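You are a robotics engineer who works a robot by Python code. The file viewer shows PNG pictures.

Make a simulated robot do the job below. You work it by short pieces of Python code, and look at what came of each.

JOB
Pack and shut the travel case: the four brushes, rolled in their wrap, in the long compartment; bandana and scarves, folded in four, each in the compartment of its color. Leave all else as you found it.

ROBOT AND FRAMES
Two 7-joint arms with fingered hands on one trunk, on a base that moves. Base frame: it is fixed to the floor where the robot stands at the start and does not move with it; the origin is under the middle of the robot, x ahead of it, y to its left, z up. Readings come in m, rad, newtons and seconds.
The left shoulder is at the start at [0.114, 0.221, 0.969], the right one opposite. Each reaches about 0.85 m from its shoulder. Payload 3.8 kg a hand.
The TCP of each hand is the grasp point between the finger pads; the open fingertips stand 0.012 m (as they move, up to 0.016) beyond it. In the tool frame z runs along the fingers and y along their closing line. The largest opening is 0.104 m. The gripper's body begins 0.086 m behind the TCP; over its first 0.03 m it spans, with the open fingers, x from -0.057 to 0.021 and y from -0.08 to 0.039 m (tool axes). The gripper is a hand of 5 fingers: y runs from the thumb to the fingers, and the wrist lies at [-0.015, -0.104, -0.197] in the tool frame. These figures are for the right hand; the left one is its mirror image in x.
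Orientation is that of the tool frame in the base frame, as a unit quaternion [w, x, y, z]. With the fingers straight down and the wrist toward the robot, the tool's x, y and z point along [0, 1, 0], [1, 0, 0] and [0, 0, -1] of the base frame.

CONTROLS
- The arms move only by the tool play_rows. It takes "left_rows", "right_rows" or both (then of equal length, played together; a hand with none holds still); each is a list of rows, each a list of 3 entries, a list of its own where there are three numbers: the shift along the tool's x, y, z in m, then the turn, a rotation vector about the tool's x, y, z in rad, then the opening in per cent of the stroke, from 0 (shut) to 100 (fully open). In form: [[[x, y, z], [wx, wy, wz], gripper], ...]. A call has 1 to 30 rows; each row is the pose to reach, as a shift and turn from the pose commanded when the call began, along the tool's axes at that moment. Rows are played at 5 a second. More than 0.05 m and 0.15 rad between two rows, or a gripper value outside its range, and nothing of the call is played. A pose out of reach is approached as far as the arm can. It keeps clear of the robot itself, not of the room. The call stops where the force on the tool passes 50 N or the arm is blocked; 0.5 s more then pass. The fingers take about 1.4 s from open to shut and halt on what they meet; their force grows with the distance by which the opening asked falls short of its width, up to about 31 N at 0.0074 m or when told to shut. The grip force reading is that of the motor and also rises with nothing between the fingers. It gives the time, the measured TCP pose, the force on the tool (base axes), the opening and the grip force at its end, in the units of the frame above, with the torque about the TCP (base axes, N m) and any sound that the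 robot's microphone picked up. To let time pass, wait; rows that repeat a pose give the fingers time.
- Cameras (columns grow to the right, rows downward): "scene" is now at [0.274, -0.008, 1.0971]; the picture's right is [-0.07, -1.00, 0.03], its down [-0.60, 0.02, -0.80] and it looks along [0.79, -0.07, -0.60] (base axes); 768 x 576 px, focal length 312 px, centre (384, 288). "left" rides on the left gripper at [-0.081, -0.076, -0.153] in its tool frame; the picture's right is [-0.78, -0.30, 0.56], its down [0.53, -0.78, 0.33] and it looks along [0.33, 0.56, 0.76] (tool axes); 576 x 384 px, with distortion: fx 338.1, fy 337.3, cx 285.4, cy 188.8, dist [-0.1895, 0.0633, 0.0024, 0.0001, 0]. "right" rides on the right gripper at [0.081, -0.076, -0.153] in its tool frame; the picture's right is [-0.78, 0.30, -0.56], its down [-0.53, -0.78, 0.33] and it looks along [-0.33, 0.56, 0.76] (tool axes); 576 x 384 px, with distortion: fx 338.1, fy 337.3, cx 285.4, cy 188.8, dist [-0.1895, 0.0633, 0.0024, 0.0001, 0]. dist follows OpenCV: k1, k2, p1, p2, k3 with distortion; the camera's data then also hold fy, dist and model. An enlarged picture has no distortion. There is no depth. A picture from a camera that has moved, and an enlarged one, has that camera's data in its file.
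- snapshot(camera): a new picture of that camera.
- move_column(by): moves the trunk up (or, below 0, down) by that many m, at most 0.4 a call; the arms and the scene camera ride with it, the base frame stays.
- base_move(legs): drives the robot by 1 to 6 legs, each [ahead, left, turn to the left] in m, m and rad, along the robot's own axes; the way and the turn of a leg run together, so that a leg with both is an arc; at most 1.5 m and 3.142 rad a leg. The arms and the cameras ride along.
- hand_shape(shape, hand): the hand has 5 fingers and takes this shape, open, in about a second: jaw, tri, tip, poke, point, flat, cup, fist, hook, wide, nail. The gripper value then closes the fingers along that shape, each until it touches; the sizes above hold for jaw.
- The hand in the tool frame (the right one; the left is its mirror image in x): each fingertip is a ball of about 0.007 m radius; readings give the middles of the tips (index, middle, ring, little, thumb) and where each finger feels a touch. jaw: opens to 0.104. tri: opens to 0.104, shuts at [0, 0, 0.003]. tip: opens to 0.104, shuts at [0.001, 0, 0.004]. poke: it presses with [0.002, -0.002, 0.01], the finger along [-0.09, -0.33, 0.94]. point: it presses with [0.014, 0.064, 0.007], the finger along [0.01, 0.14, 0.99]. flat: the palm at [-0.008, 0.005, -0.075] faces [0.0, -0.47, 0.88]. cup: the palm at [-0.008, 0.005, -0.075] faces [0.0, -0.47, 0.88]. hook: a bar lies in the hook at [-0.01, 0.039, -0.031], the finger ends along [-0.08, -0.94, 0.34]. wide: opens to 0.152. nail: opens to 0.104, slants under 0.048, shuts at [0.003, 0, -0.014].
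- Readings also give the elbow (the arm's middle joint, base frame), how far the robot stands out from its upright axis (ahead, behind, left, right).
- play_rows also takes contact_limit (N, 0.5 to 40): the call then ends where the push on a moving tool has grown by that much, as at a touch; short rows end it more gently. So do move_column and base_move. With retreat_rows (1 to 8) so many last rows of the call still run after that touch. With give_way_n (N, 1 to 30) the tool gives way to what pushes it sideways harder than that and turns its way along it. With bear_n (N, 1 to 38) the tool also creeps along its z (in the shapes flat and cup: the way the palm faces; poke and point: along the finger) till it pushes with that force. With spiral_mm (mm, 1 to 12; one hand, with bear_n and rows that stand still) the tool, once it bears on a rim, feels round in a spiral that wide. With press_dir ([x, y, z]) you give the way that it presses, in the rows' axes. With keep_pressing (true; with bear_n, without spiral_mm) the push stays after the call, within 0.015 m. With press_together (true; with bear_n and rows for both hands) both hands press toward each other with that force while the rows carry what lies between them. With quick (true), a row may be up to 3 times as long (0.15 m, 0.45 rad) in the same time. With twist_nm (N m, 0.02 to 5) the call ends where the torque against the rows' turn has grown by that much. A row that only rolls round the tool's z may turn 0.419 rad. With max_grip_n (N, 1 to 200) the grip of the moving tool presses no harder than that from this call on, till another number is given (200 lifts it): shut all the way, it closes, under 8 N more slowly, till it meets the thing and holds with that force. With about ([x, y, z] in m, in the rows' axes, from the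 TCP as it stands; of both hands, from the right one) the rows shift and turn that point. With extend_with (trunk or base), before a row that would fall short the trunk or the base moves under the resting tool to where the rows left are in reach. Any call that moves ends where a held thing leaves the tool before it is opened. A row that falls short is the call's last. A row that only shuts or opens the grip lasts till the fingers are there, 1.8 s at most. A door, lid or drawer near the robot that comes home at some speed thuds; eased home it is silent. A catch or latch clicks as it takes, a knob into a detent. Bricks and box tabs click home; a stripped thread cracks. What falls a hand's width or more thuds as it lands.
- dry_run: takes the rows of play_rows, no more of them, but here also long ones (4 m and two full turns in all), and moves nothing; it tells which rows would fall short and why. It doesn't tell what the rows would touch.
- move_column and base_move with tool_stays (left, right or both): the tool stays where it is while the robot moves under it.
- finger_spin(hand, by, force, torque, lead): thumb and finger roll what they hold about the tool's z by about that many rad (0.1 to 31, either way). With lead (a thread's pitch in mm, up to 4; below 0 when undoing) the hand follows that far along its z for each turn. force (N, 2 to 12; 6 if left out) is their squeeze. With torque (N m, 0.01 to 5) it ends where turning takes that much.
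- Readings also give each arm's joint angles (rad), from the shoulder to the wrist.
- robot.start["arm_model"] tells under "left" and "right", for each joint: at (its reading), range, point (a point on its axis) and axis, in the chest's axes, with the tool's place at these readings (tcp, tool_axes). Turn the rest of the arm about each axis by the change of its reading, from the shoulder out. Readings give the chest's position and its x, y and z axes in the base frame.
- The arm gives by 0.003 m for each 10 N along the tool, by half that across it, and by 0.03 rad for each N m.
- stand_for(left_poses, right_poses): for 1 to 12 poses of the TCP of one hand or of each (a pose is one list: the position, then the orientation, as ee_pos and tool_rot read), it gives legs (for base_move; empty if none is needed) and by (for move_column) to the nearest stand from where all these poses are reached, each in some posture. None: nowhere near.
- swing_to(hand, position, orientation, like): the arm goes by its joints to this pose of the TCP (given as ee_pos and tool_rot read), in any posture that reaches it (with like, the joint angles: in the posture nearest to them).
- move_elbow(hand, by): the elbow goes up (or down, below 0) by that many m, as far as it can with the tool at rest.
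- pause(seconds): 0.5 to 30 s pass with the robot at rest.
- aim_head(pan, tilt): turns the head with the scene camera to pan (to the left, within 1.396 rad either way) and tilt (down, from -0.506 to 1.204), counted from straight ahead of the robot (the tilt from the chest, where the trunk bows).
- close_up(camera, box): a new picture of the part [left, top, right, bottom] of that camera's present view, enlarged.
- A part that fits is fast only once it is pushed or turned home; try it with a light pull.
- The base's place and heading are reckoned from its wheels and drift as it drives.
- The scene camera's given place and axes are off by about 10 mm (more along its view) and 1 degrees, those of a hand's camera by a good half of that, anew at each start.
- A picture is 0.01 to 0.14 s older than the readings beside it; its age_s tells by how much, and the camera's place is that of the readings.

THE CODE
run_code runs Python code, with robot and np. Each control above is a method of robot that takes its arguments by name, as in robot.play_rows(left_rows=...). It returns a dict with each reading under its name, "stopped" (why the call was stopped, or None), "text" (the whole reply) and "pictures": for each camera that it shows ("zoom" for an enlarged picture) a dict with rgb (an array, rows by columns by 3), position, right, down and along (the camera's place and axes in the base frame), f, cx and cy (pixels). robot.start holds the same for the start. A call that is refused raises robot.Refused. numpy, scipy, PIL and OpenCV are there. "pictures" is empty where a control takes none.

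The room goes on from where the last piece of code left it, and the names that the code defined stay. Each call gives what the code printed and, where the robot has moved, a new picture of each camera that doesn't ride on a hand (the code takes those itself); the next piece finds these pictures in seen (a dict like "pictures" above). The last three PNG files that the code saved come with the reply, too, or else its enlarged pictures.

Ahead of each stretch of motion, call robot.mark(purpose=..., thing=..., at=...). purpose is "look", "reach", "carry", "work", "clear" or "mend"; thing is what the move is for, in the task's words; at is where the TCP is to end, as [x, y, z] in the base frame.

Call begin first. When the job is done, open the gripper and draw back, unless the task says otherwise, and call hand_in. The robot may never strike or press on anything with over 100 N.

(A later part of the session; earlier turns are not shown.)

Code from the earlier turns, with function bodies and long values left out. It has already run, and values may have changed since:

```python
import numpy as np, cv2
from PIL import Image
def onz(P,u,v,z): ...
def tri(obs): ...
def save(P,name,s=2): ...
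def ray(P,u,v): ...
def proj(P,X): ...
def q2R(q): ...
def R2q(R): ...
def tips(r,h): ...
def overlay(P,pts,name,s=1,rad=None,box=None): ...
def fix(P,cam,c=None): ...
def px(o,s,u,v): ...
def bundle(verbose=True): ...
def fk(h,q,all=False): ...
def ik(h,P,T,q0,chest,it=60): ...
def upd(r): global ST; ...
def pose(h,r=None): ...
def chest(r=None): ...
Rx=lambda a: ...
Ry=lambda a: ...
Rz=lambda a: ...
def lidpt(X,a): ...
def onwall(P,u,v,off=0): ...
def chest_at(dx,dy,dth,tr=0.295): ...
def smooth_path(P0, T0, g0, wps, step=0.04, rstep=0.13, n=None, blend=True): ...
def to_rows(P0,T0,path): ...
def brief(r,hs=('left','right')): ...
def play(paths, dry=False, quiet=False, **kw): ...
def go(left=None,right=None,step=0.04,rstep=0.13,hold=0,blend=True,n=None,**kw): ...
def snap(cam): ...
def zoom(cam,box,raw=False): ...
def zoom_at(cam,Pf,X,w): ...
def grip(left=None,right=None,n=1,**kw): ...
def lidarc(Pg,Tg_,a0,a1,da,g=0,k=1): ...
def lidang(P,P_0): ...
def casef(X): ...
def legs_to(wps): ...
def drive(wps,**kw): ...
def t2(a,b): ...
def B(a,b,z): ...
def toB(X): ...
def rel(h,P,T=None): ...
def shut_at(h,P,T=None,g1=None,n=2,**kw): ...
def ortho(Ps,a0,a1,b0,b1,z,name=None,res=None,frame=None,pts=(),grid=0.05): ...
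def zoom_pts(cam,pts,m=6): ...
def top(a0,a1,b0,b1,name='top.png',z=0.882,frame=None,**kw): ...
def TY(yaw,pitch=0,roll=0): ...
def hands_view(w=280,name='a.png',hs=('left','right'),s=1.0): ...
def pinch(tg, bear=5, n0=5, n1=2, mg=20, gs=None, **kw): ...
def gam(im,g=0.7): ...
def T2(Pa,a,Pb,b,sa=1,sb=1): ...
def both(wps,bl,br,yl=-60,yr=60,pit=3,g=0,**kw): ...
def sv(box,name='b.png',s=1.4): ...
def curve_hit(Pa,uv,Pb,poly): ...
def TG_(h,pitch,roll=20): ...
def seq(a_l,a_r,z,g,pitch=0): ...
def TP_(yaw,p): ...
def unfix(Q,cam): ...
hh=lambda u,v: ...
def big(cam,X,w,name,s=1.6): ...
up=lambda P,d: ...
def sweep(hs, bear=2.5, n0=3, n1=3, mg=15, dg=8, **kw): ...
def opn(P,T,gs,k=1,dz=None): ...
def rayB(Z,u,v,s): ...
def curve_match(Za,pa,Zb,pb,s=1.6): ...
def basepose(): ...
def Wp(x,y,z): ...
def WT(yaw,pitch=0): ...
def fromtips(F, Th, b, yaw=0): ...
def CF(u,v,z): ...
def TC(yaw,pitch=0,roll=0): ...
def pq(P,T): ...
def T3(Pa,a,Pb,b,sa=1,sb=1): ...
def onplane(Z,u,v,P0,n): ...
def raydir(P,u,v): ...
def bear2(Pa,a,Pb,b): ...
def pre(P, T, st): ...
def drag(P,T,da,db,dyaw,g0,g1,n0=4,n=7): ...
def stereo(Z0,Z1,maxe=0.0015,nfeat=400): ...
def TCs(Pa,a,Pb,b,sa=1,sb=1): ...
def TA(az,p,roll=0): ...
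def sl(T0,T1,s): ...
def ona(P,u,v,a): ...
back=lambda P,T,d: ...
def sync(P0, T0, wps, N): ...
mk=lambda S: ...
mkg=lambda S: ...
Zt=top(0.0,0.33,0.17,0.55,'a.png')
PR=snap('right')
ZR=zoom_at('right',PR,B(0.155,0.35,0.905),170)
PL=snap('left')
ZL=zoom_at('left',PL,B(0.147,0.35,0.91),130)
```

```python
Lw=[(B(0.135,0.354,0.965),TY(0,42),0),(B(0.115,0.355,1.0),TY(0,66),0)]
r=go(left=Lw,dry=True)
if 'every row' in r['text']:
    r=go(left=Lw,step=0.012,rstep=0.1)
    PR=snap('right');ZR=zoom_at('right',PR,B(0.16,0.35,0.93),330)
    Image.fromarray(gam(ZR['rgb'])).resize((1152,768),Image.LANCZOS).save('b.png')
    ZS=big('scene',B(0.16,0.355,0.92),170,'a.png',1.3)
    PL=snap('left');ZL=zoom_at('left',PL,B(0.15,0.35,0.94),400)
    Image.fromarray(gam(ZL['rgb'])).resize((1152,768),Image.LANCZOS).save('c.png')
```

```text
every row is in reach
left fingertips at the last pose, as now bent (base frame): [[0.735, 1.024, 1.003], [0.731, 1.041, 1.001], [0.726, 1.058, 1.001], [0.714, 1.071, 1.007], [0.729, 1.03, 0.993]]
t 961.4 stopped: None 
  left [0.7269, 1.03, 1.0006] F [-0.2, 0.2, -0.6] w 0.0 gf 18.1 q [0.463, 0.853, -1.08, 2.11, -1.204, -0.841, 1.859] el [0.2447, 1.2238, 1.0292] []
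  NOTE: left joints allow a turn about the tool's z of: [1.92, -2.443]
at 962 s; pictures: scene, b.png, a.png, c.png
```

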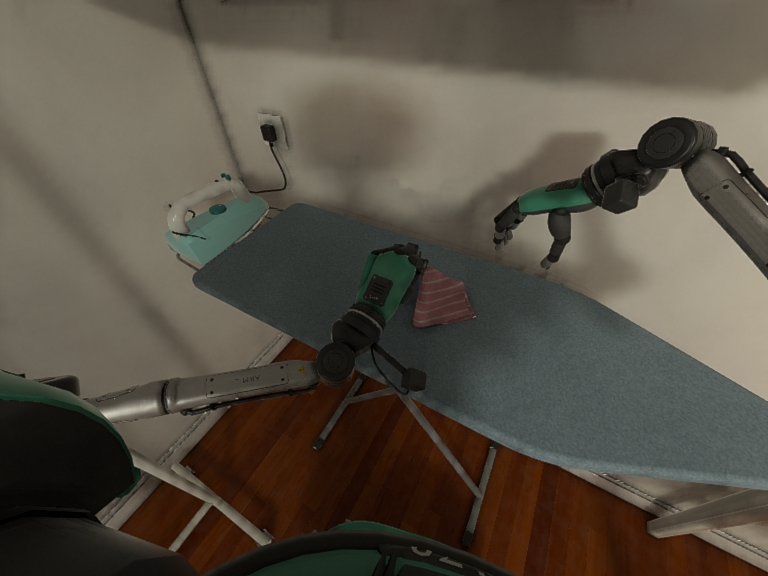

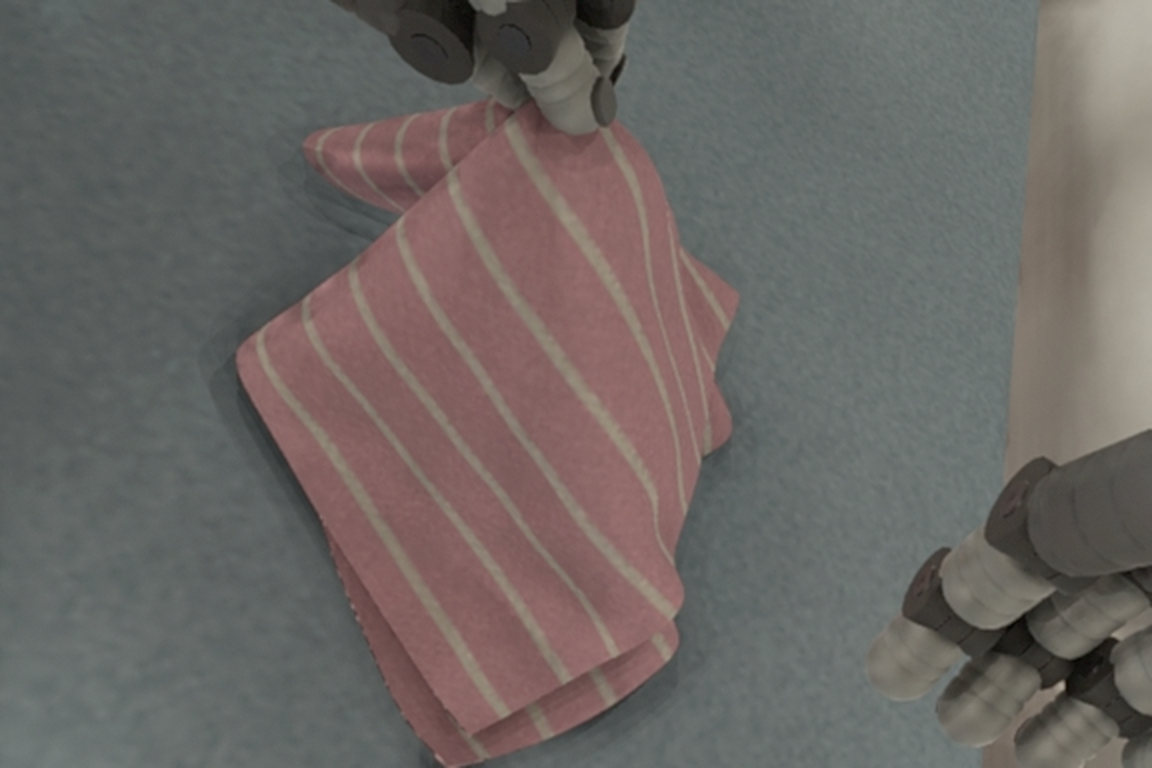

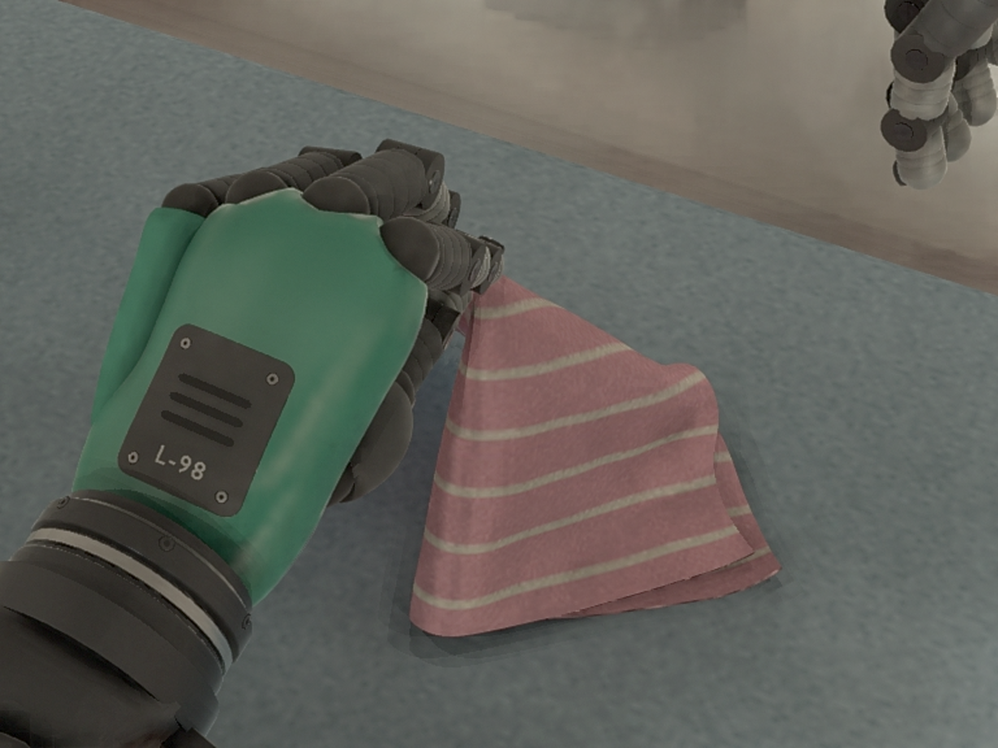

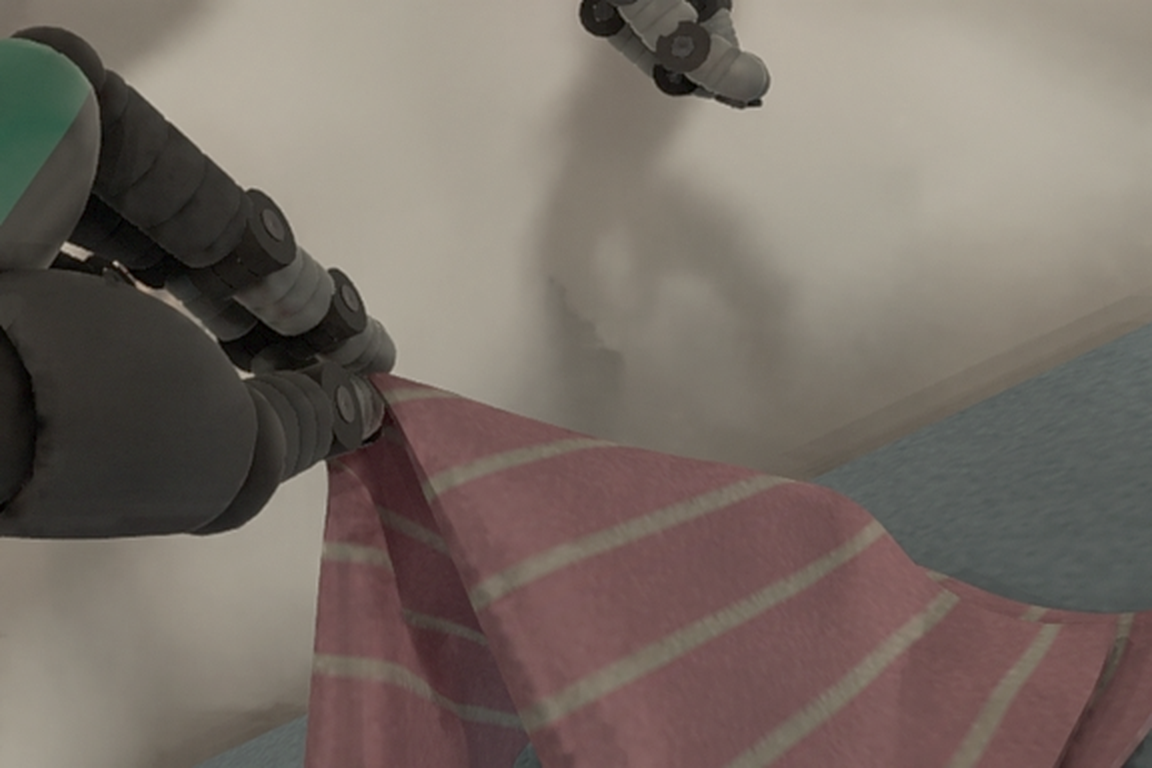

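```python
Rw=[(B(0.205,0.30,1.015),TY(88,0),60),(B(0.19,0.355,0.995),TY(92,-8),60)]
r=go(right=Rw,dry=True)
if 'every row' in r['text']:
    robot.mark(purpose='reach',thing='pink scarf',at=[float(v) for v in B(0.14,0.36,0.95)])
    r=go(right=Rw,step=0.025)
    PR=snap('right');ZR=zoom_at('right',PR,B(0.15,0.36,0.94),340)
    Image.fromarray(gam(ZR['rgb'])).resize((1152,768),Image.LANCZOS).save('b.png')
    ZS=big('scene',B(0.16,0.355,0.93),150,'a.png',1.3)
    print(toB(np.array(ZR['position'])))
```

```text
every row is in reach
right fingertips at the last pose, as now bent (base frame): [[0.791, 1.073, 0.991], [0.807, 1.075, 0.989], [0.825, 1.077, 0.99], [0.841, 1.082, 1.0], [0.806, 0.997, 0.991]]
t 963.4 stopped: None 
  right [0.8013, 1.034, 0.9938] F [0.3, 0.2, -0.2] w 0.0599 gf 0.0 q [1.255, 0.126, -0.873, 0.965, 1.372, -1.389, -0.635] el [0.6598, 0.6772, 1.1259] []
  NOTE: right joints allow a turn about the tool's z of: [2.443, -0.349]
[0.1397 0.2836 1.1391]
at 963 s; pictures: scene, b.png, a.png
```

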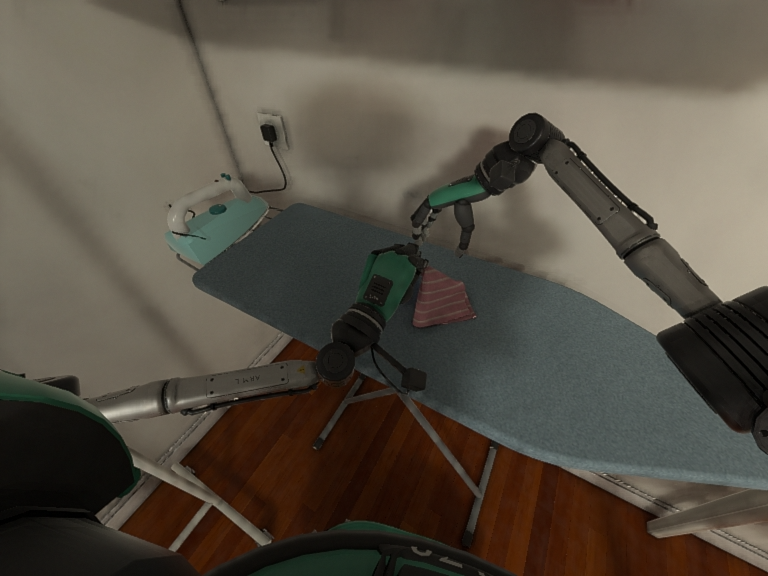

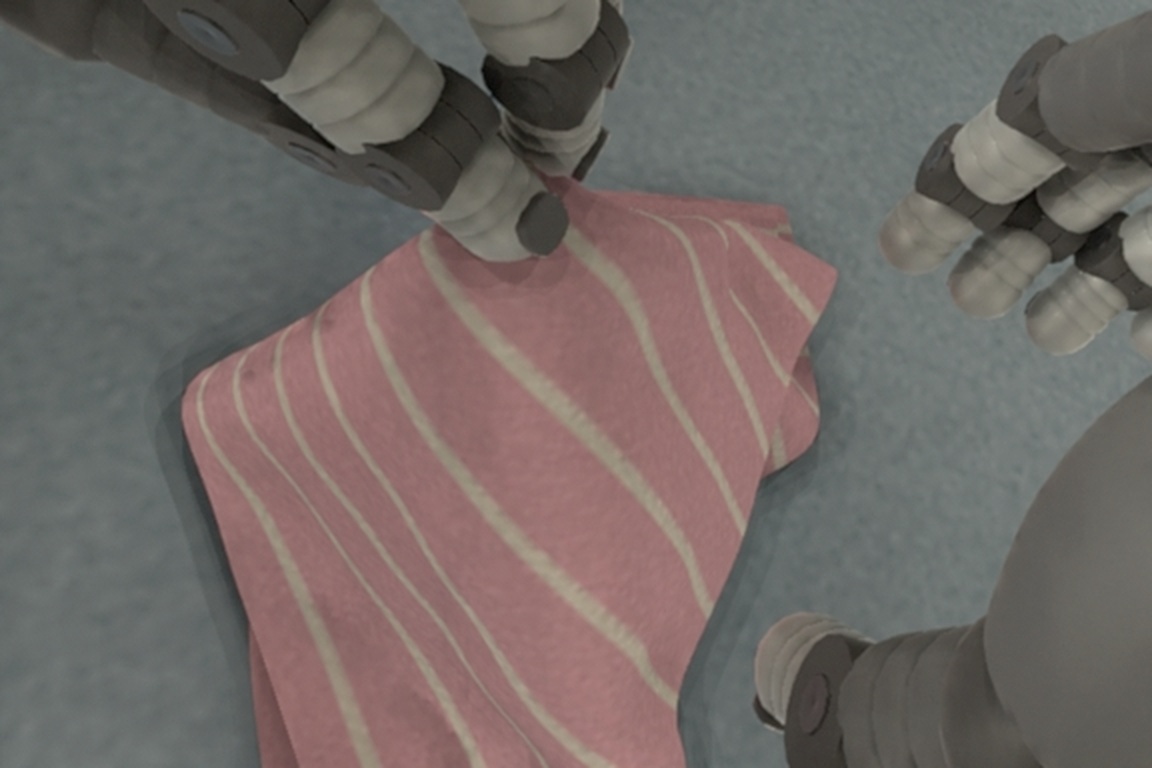

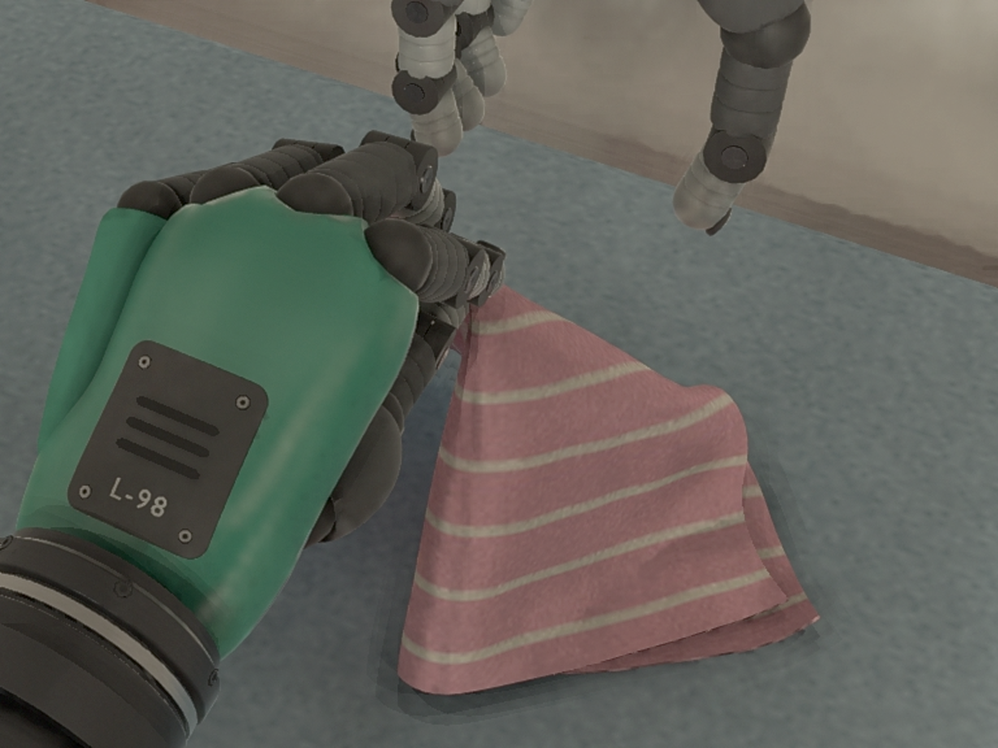

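```python
Pn,Tn=pose('right');Po,To=np.array([0.8337,0.896,1.0212]),TY(80,0)
def moved(C,Pn,Tn,Po,To):
    D=dict(C);M=To@Tn.T;D['position']=Po+M@(np.array(C['position'])-Pn)
    for k in('right','down','along'): D[k]=M@np.array(C[k])
    return D
PRo=moved(PR,Pn,Tn,Po,To)
Zo=moved(zoom_at('right',PRo,B(0.16,0.35,0.93),330),Pn,Tn,Po,To)
pts={'s13fold':((262,335),(203,378)),'s8fold':((512,122),(428,238)),'s9end':((672,558),(677,702)),'s8end':((685,510),(708,610)),'s7end':((700,460),(742,530)),'leftcorner':((739,295),(836,270)),'s9end2':((677,612),(677,702)),'s8b':((672,558),(708,610)),'s7b':((685,510),(742,530)),'s6b':((700,460),(768,458))}
for k,(a,b) in pts.items(): print(k,T2(Zo,a,ZR,b,2,2))
for p in((570,235),(640,330),(690,430),(742,530)):
    print(p,[toB(onz(ZR,p[0]/2,p[1]/2,z)).round(3)[:2].tolist() for z in (0.98,0.95,0.92,0.89)])
```

```text
s13fold (array([0.0788, 0.3319, 0.9012]), [array([0.5, 0.4]), array([-0.6, -0.5])])
s8fold (array([0.1136, 0.3435, 0.9934]), [array([1.1, 1.1]), array([-1.6, -1.3])])
s9end (array([0.1912, 0.3108, 0.9216]), [array([2.2, 0.8]), array([-2.9, -1.3])])
s8end (array([0.1911, 0.3298, 0.918 ]), [array([1.1, 0.4]), array([-1.4, -0.7])])
s7end (array([0.1909, 0.3479, 0.9187]), [array([1.1, 0.5]), array([-1.4, -0.7])])
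leftcorner (array([0.1888, 0.4237, 0.9113]), [array([0.4, 0.2]), array([-0.5, -0.3])])
s9end2 (array([0.2028, 0.3147, 0.8886]), [array([-3.4, -1.4]), array([4.2, 2.3])])
s8b (array([0.201 , 0.3378, 0.8795]), [array([-0.2, -0.1]), array([0.2, 0.1])])
s7b (array([0.202 , 0.3609, 0.8744]), [array([0.1, 0. ]), array([-0.1, -0.1])])
s6b (array([0.2008, 0.3811, 0.8767]), [array([-0.6, -0.3]), array([0.7, 0.4])])
(570, 235) [[0.13, 0.361], [0.128, 0.376], [0.126, 0.391], [0.124, 0.405]]
(640, 330) [[0.148, 0.352], [0.149, 0.365], [0.151, 0.378], [0.152, 0.391]]
(690, 430) [[0.163, 0.341], [0.167, 0.352], [0.171, 0.362], [0.175, 0.373]]
(742, 530) [[0.177, 0.33], [0.184, 0.339], [0.191, 0.348], [0.198, 0.356]]
at 963 s; pictures: 1705_zoom.png
```

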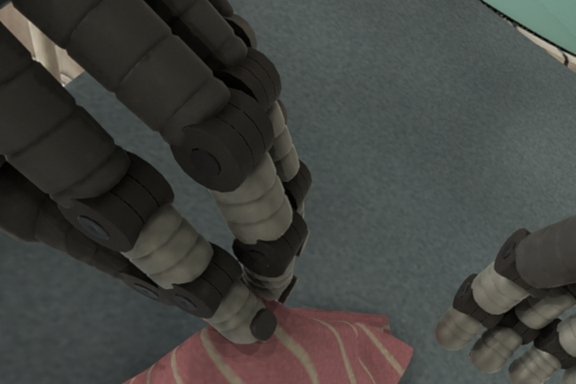

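```python
Pg=B(0.139,0.360,0.942)
for pe in(-24,-20,-16):
    Tg=TY(90,pe);Rw=[(B(0.165,0.359,0.972),Tg,76),(Pg,Tg,76)]
    r=go(right=Rw,dry=True)
    if 'every row' in r['text']: break
print(pe)
if 'every row' in r['text']:
    r=go(right=Rw,step=0.014)
    PR=snap('right');ZR=zoom_at('right',PR,Pg,340)
    Image.fromarray(gam(ZR['rgb'])).resize((1152,768),Image.LANCZOS).save('b.png')
    ZS=big('scene',B(0.16,0.355,0.93),150,'a.png',1.3)
    PL=snap('left');ZL=zoom_at('left',PL,B(0.15,0.35,0.94),400)
    Image.fromarray(gam(ZL['rgb'])).resize((1152,768),Image.LANCZOS).save('c.png')
```

```text
every row is in reach
right fingertips at the last pose, as now bent (base frame): [[0.74, 1.076, 0.941], [0.755, 1.077, 0.934], [0.773, 1.079, 0.931], [0.791, 1.084, 0.936], [0.753, 1.0, 0.94]]
-24
t 965.2 stopped: None 
  right [0.7505, 1.0394, 0.9426] F [-0.6, -0.4, 0.2] w 0.0771 gf 0.2 q [1.145, 0.065, -0.834, 0.871, 1.452, -1.428, -0.59] el [0.6404, 0.689, 1.0974] []
  NOTE: right joints allow a turn about the tool's z of: [2.269, -0.349]
at 965 s; pictures: scene, b.png, a.png, c.png
```

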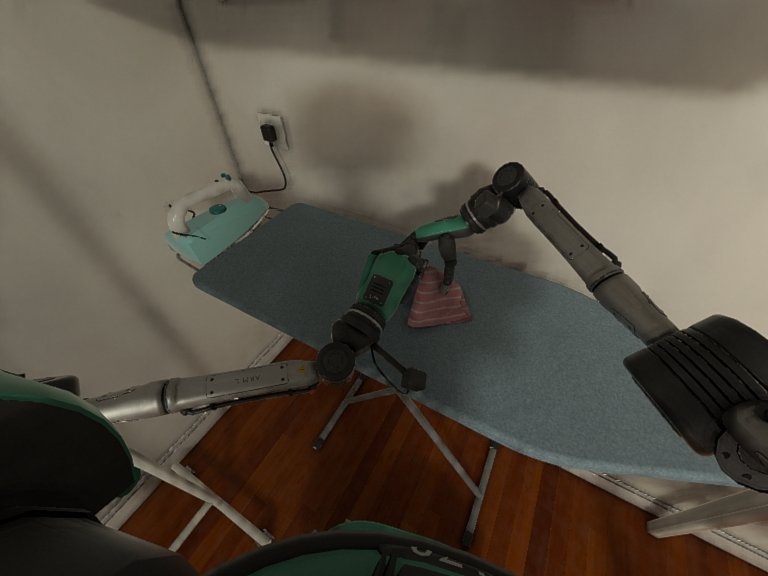

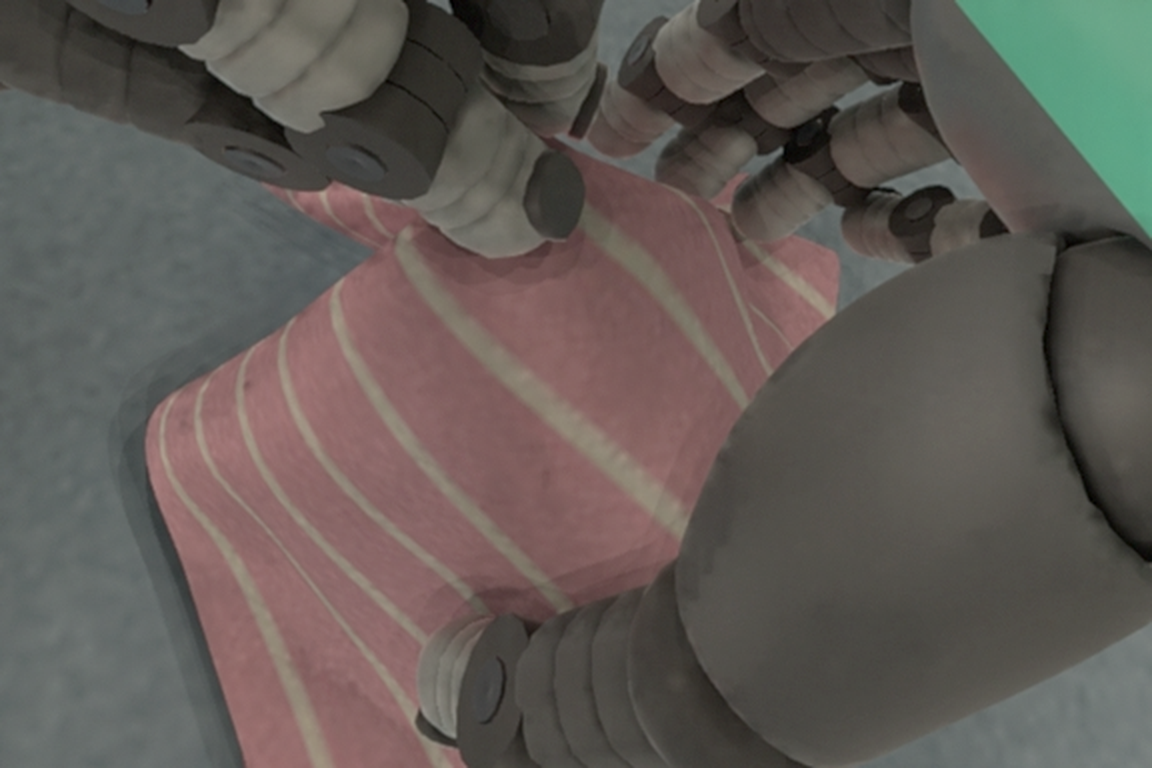

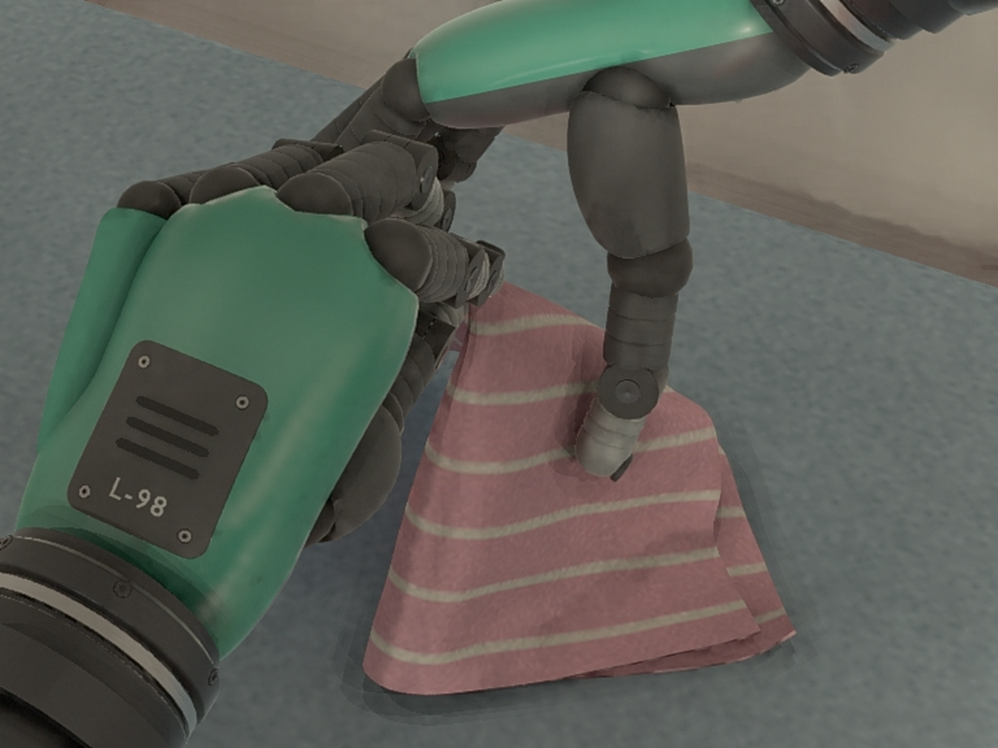

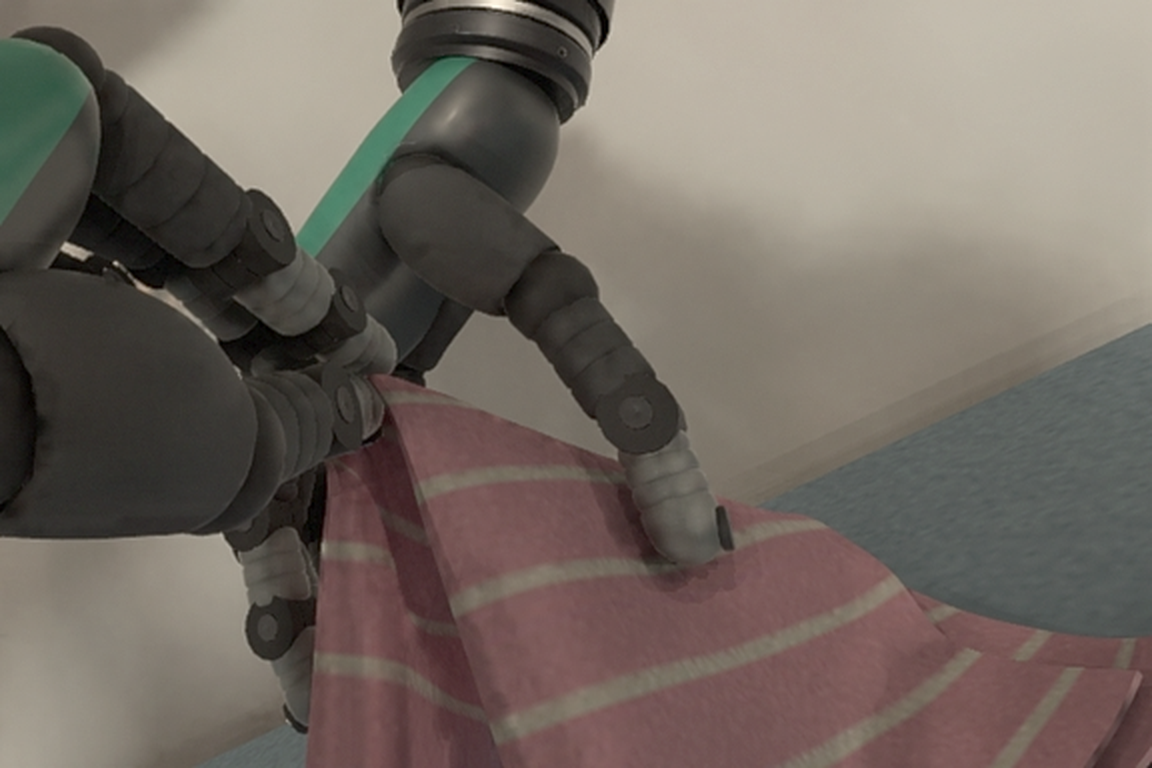

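```python
Pg=B(0.144,0.360,0.952)
r=go(right=[(B(0.143,0.359,0.951),Tg,70),(Pg,Tg,40)],n=4)
PR=snap('right');ZR=zoom_at('right',PR,Pg,300)
Image.fromarray(gam(ZR['rgb'])).resize((1152,768),Image.LANCZOS).save('b.png')
ZS=big('scene',B(0.15,0.355,0.94),120,'a.png',1.3)
PL=snap('left');ZL=zoom_at('left',PL,B(0.14,0.355,0.955),300)
Image.fromarray(gam(ZL['rgb'])).resize((1152,768),Image.LANCZOS).save('c.png')
```

```text
t 966.5 stopped: None 
  right [0.7554, 1.0375, 0.9528] F [0.0, 0.3, -0.3] w 0.0345 gf 10.3 q [1.166, 0.065, -0.827, 0.857, 1.456, -1.445, -0.586] el [0.6448, 0.6896, 1.1016] []
  NOTE: right joints allow a turn about the tool's z of: [2.269, -0.175]
at 967 s; pictures: scene, b.png, a.png, c.png
```

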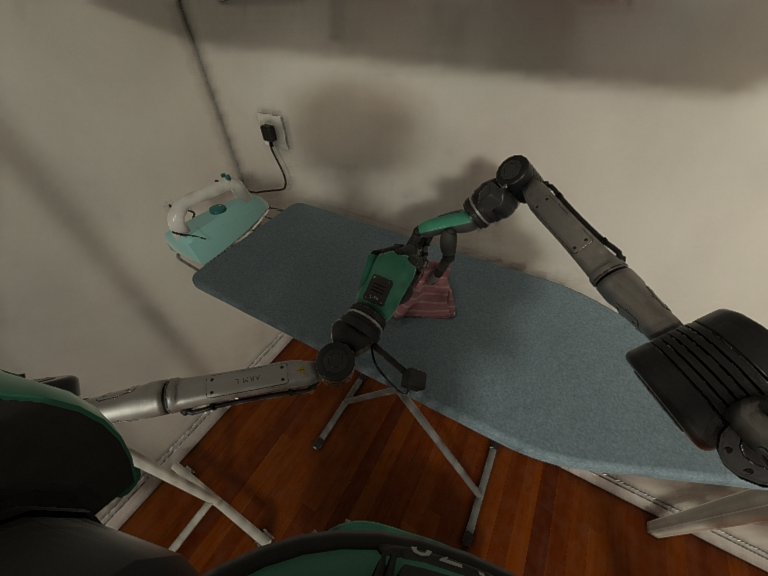

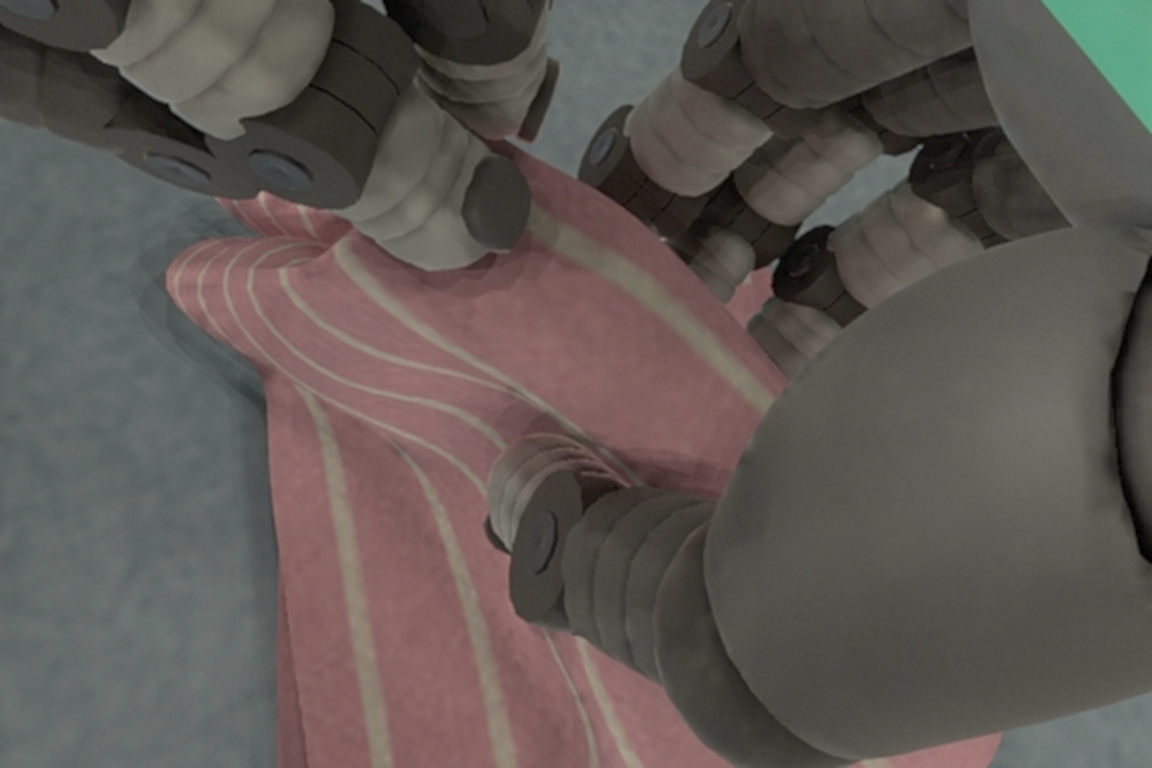

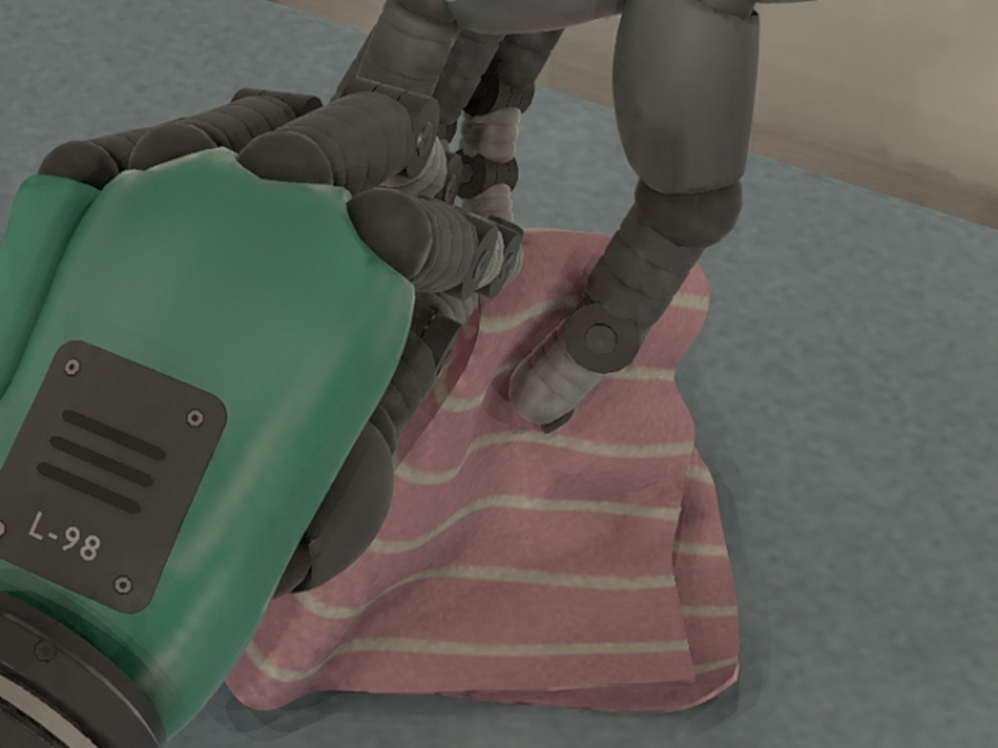

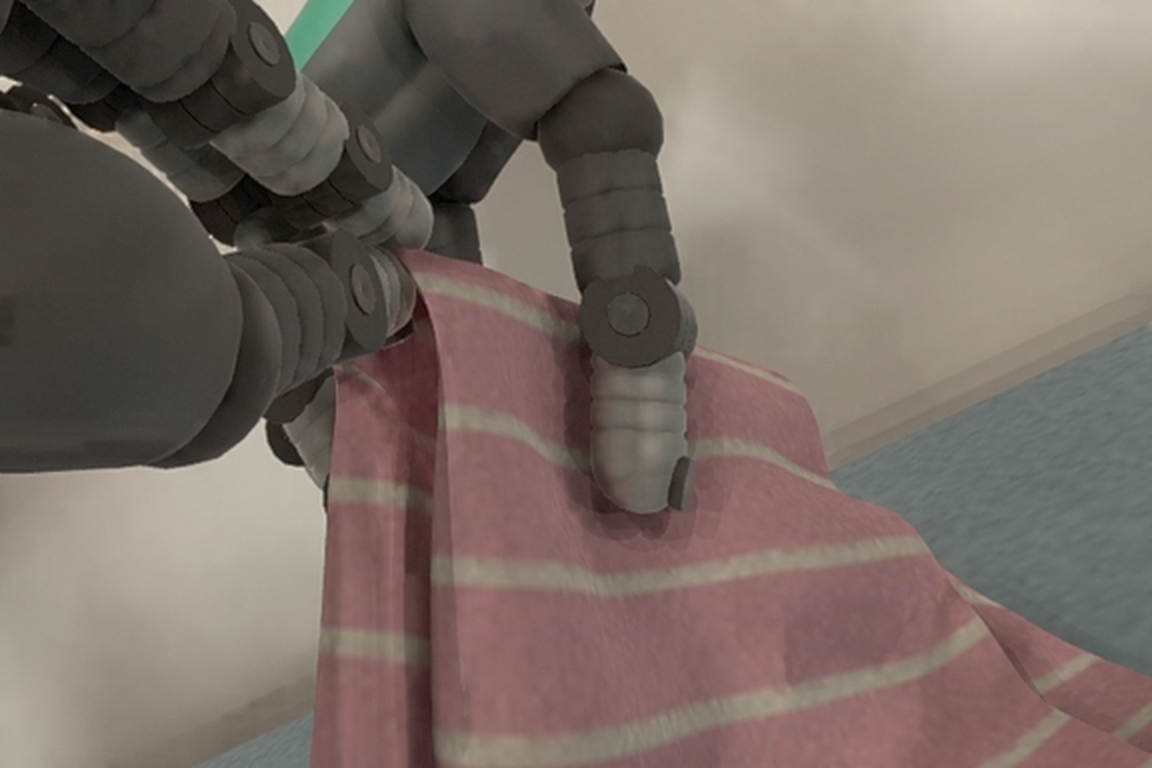

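```python
r=grip(right=0,max_grip_n=18)
PR=snap('right');ZR=zoom_at('right',PR,Pg,300)
Image.fromarray(gam(ZR['rgb'])).resize((1152,768),Image.LANCZOS).save('b.png')
ZS=big('scene',B(0.15,0.355,0.94),120,'a.png',1.3)
PL=snap('left');ZL=zoom_at('left',PL,B(0.14,0.355,0.955),300)
Image.fromarray(gam(ZL['rgb'])).resize((1152,768),Image.LANCZOS).save('c.png')
```

```text
t 968.3 stopped: None 
  right [0.7552, 1.0376, 0.9528] F [-0.3, -0.9, -0.2] w 0.0146 gf 18.2 q [1.166, 0.065, -0.827, 0.859, 1.456, -1.445, -0.586] el [0.6448, 0.6896, 1.1016] []
  NOTE: right joints allow a turn about the tool's z of: [2.269, -0.175]
at 970 s; pictures: scene, b.png, a.png, c.png
```

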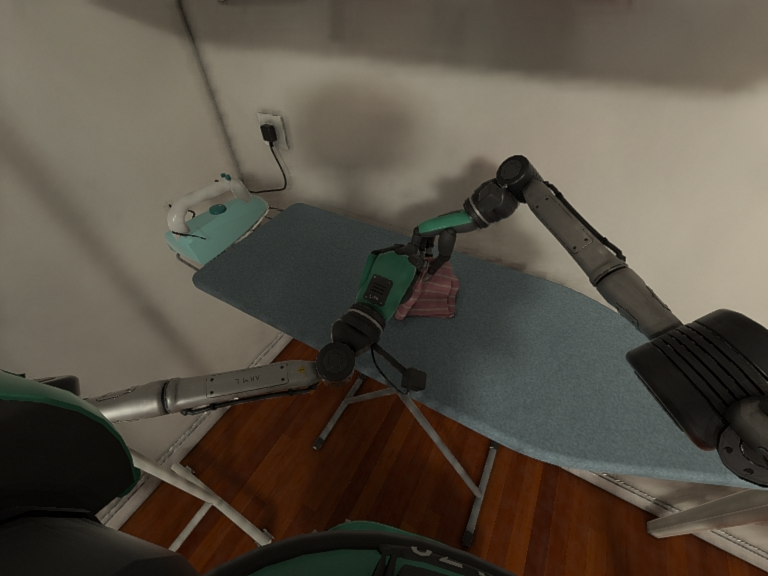

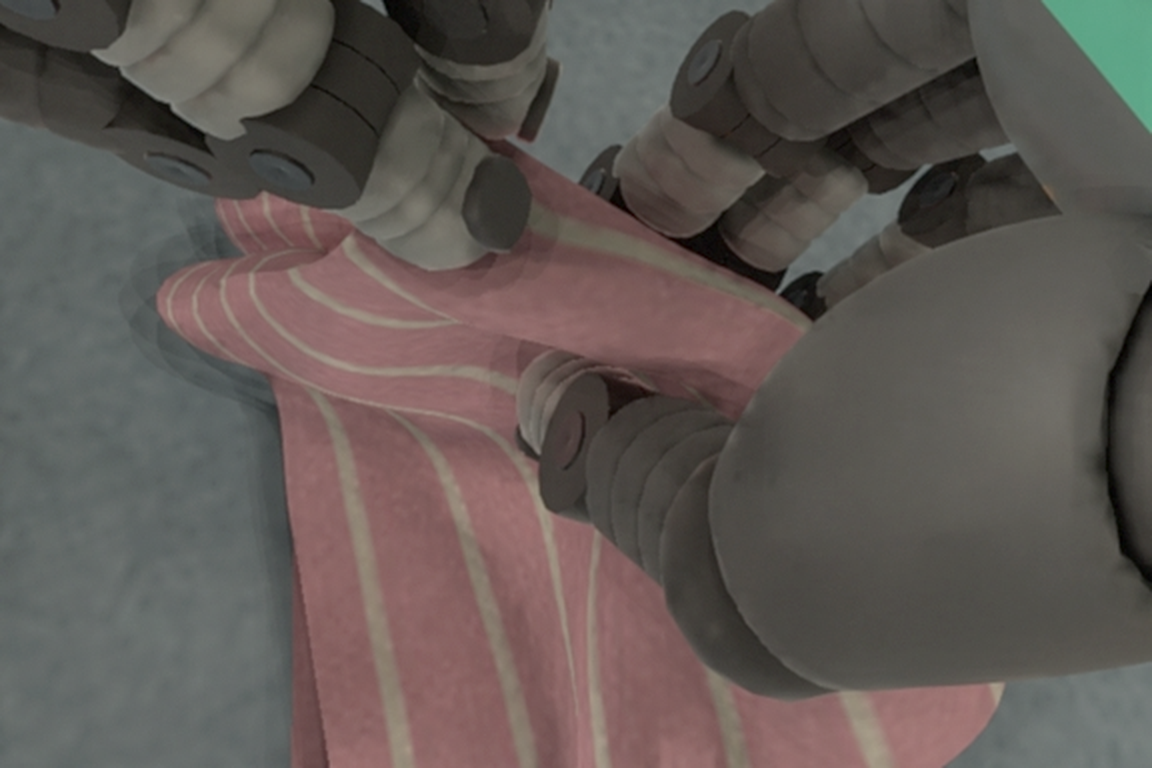

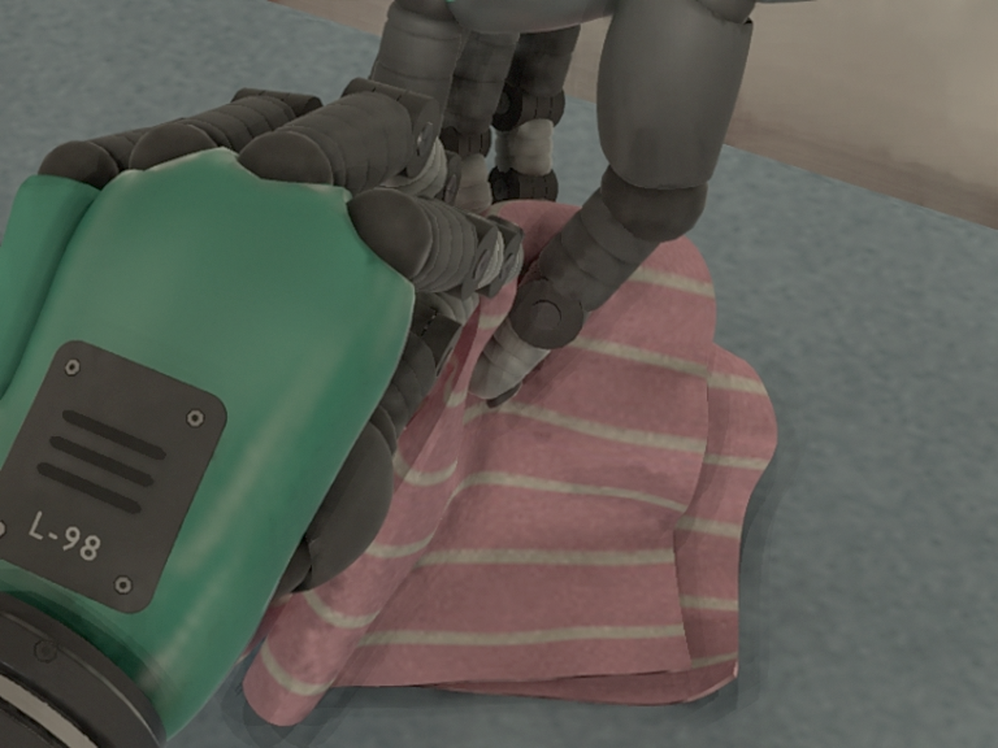

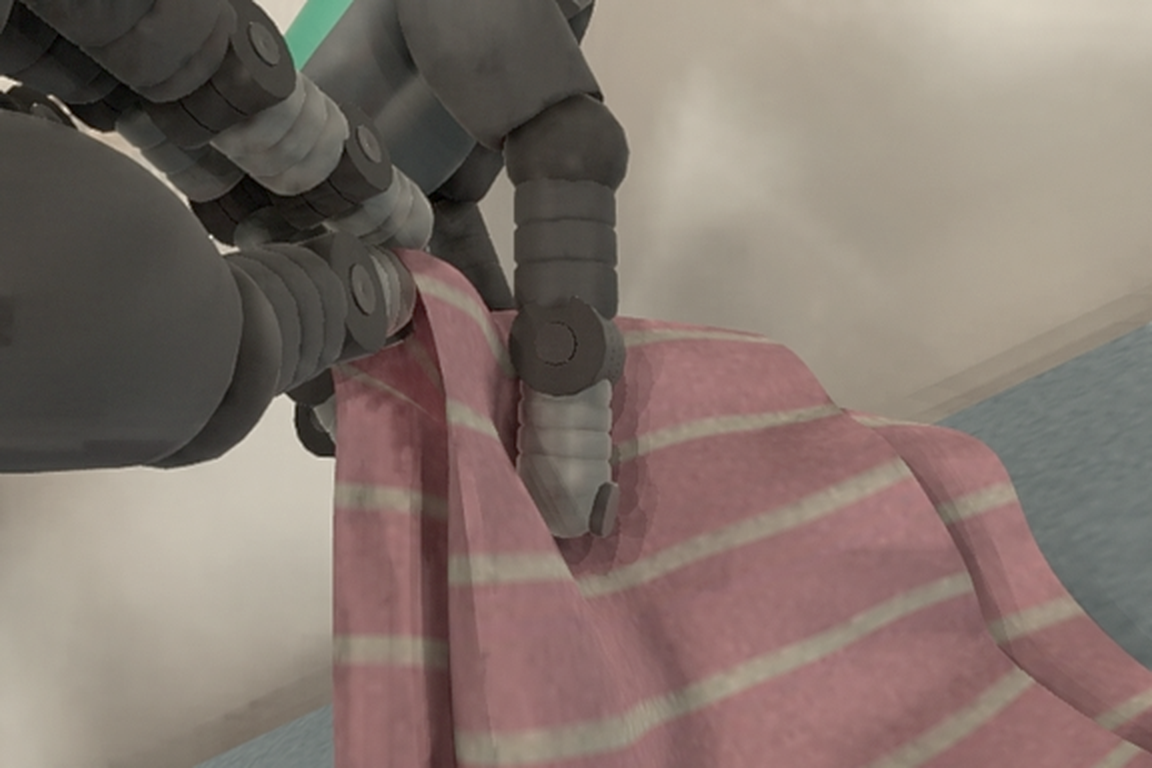

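```python
Lw=[(B(0.095,0.37,1.01),TY(0,64),20),(B(0.075,0.43,1.02),TY(0,55),24),(B(0.085,0.49,1.02),TY(0,45),30)]
r=go(left=Lw,dry=True)
Rw=[(B(0.14,0.352,0.985),TY(90,0),0),(B(0.125,0.33,1.02),TY(90,22),0)]
r2=go(right=Rw,dry=True)
if 'every row' in r['text'] and 'every row' in r2['text']:
    robot.mark(purpose='clear',thing='pink scarf',at=[float(v) for v in Lw[-1][0]])
    r=grip(left=20)
    r=go(left=Lw,step=0.025)
    robot.mark(purpose='carry',thing='pink scarf',at=[float(v) for v in Rw[-1][0]])
    r=go(right=Rw,step=0.015,rstep=0.1)
    PR=snap('right');ZR=zoom_at('right',PR,B(0.125,0.33,0.99),360)
    Image.fromarray(gam(ZR['rgb'])).resize((1152,768),Image.LANCZOS).save('b.png')
    ZS=big('scene',B(0.13,0.335,0.98),130,'a.png',1.3)
    PL=snap('left');ZL=zoom_at('left',PL,B(0.13,0.335,0.98),260)
    Image.fromarray(gam(ZL['rgb'])).resize((1152,768),Image.LANCZOS).save('c.png')
```

```text
every row is in reach
left fingertips at the last pose, as now bent (base frame): [[0.693, 1.157, 1.019], [0.69, 1.173, 1.019], [0.684, 1.19, 1.02], [0.676, 1.203, 1.03], [0.685, 1.164, 1.014]]
every row is in reach
right fingertips at the last pose, as now bent (base frame): [[0.733, 1.015, 1.013], [0.749, 1.016, 1.019], [0.765, 1.012, 1.029], [0.773, 1.015, 1.046], [0.739, 1.001, 1.018]]
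t 971.6 stopped: None 
  left [0.7272, 1.0302, 1.0004] F [-0.3, -0.3, -0.5] w 0.0212 gf 0.1 q [0.463, 0.852, -1.08, 2.108, -1.206, -0.841, 1.861] el [0.2447, 1.2238, 1.0292] []
  NOTE: left joints allow a turn about the tool's z of: [1.92, -2.443]
t 973.7 stopped: None 
  left [0.6858, 1.1616, 1.0189] F [0.5, 0.0, 0.6] w 0.0297 gf 0.1 q [0.565, 1.388, -0.902, 2.267, -0.424, -0.552, 1.707] el [0.1755, 1.2798, 1.1613] []
  NOTE: left joints allow a turn about the tool's z of: [5.061, -1.92]
t 976.1 stopped: None 
  right [0.7383, 1.005, 1.0197] F [-0.1, -0.4, 0.9] w 0.0048 gf 17.8 q [1.114, 0.428, -1.019, 1.84, 0.895, -1.279, -0.225] el [0.6606, 0.5893, 1.0916] []
  NOTE: right joints allow a turn about the tool's z of: [2.094, -2.967]
at 977 s; pictures: scene, b.png, a.png, c.png
```

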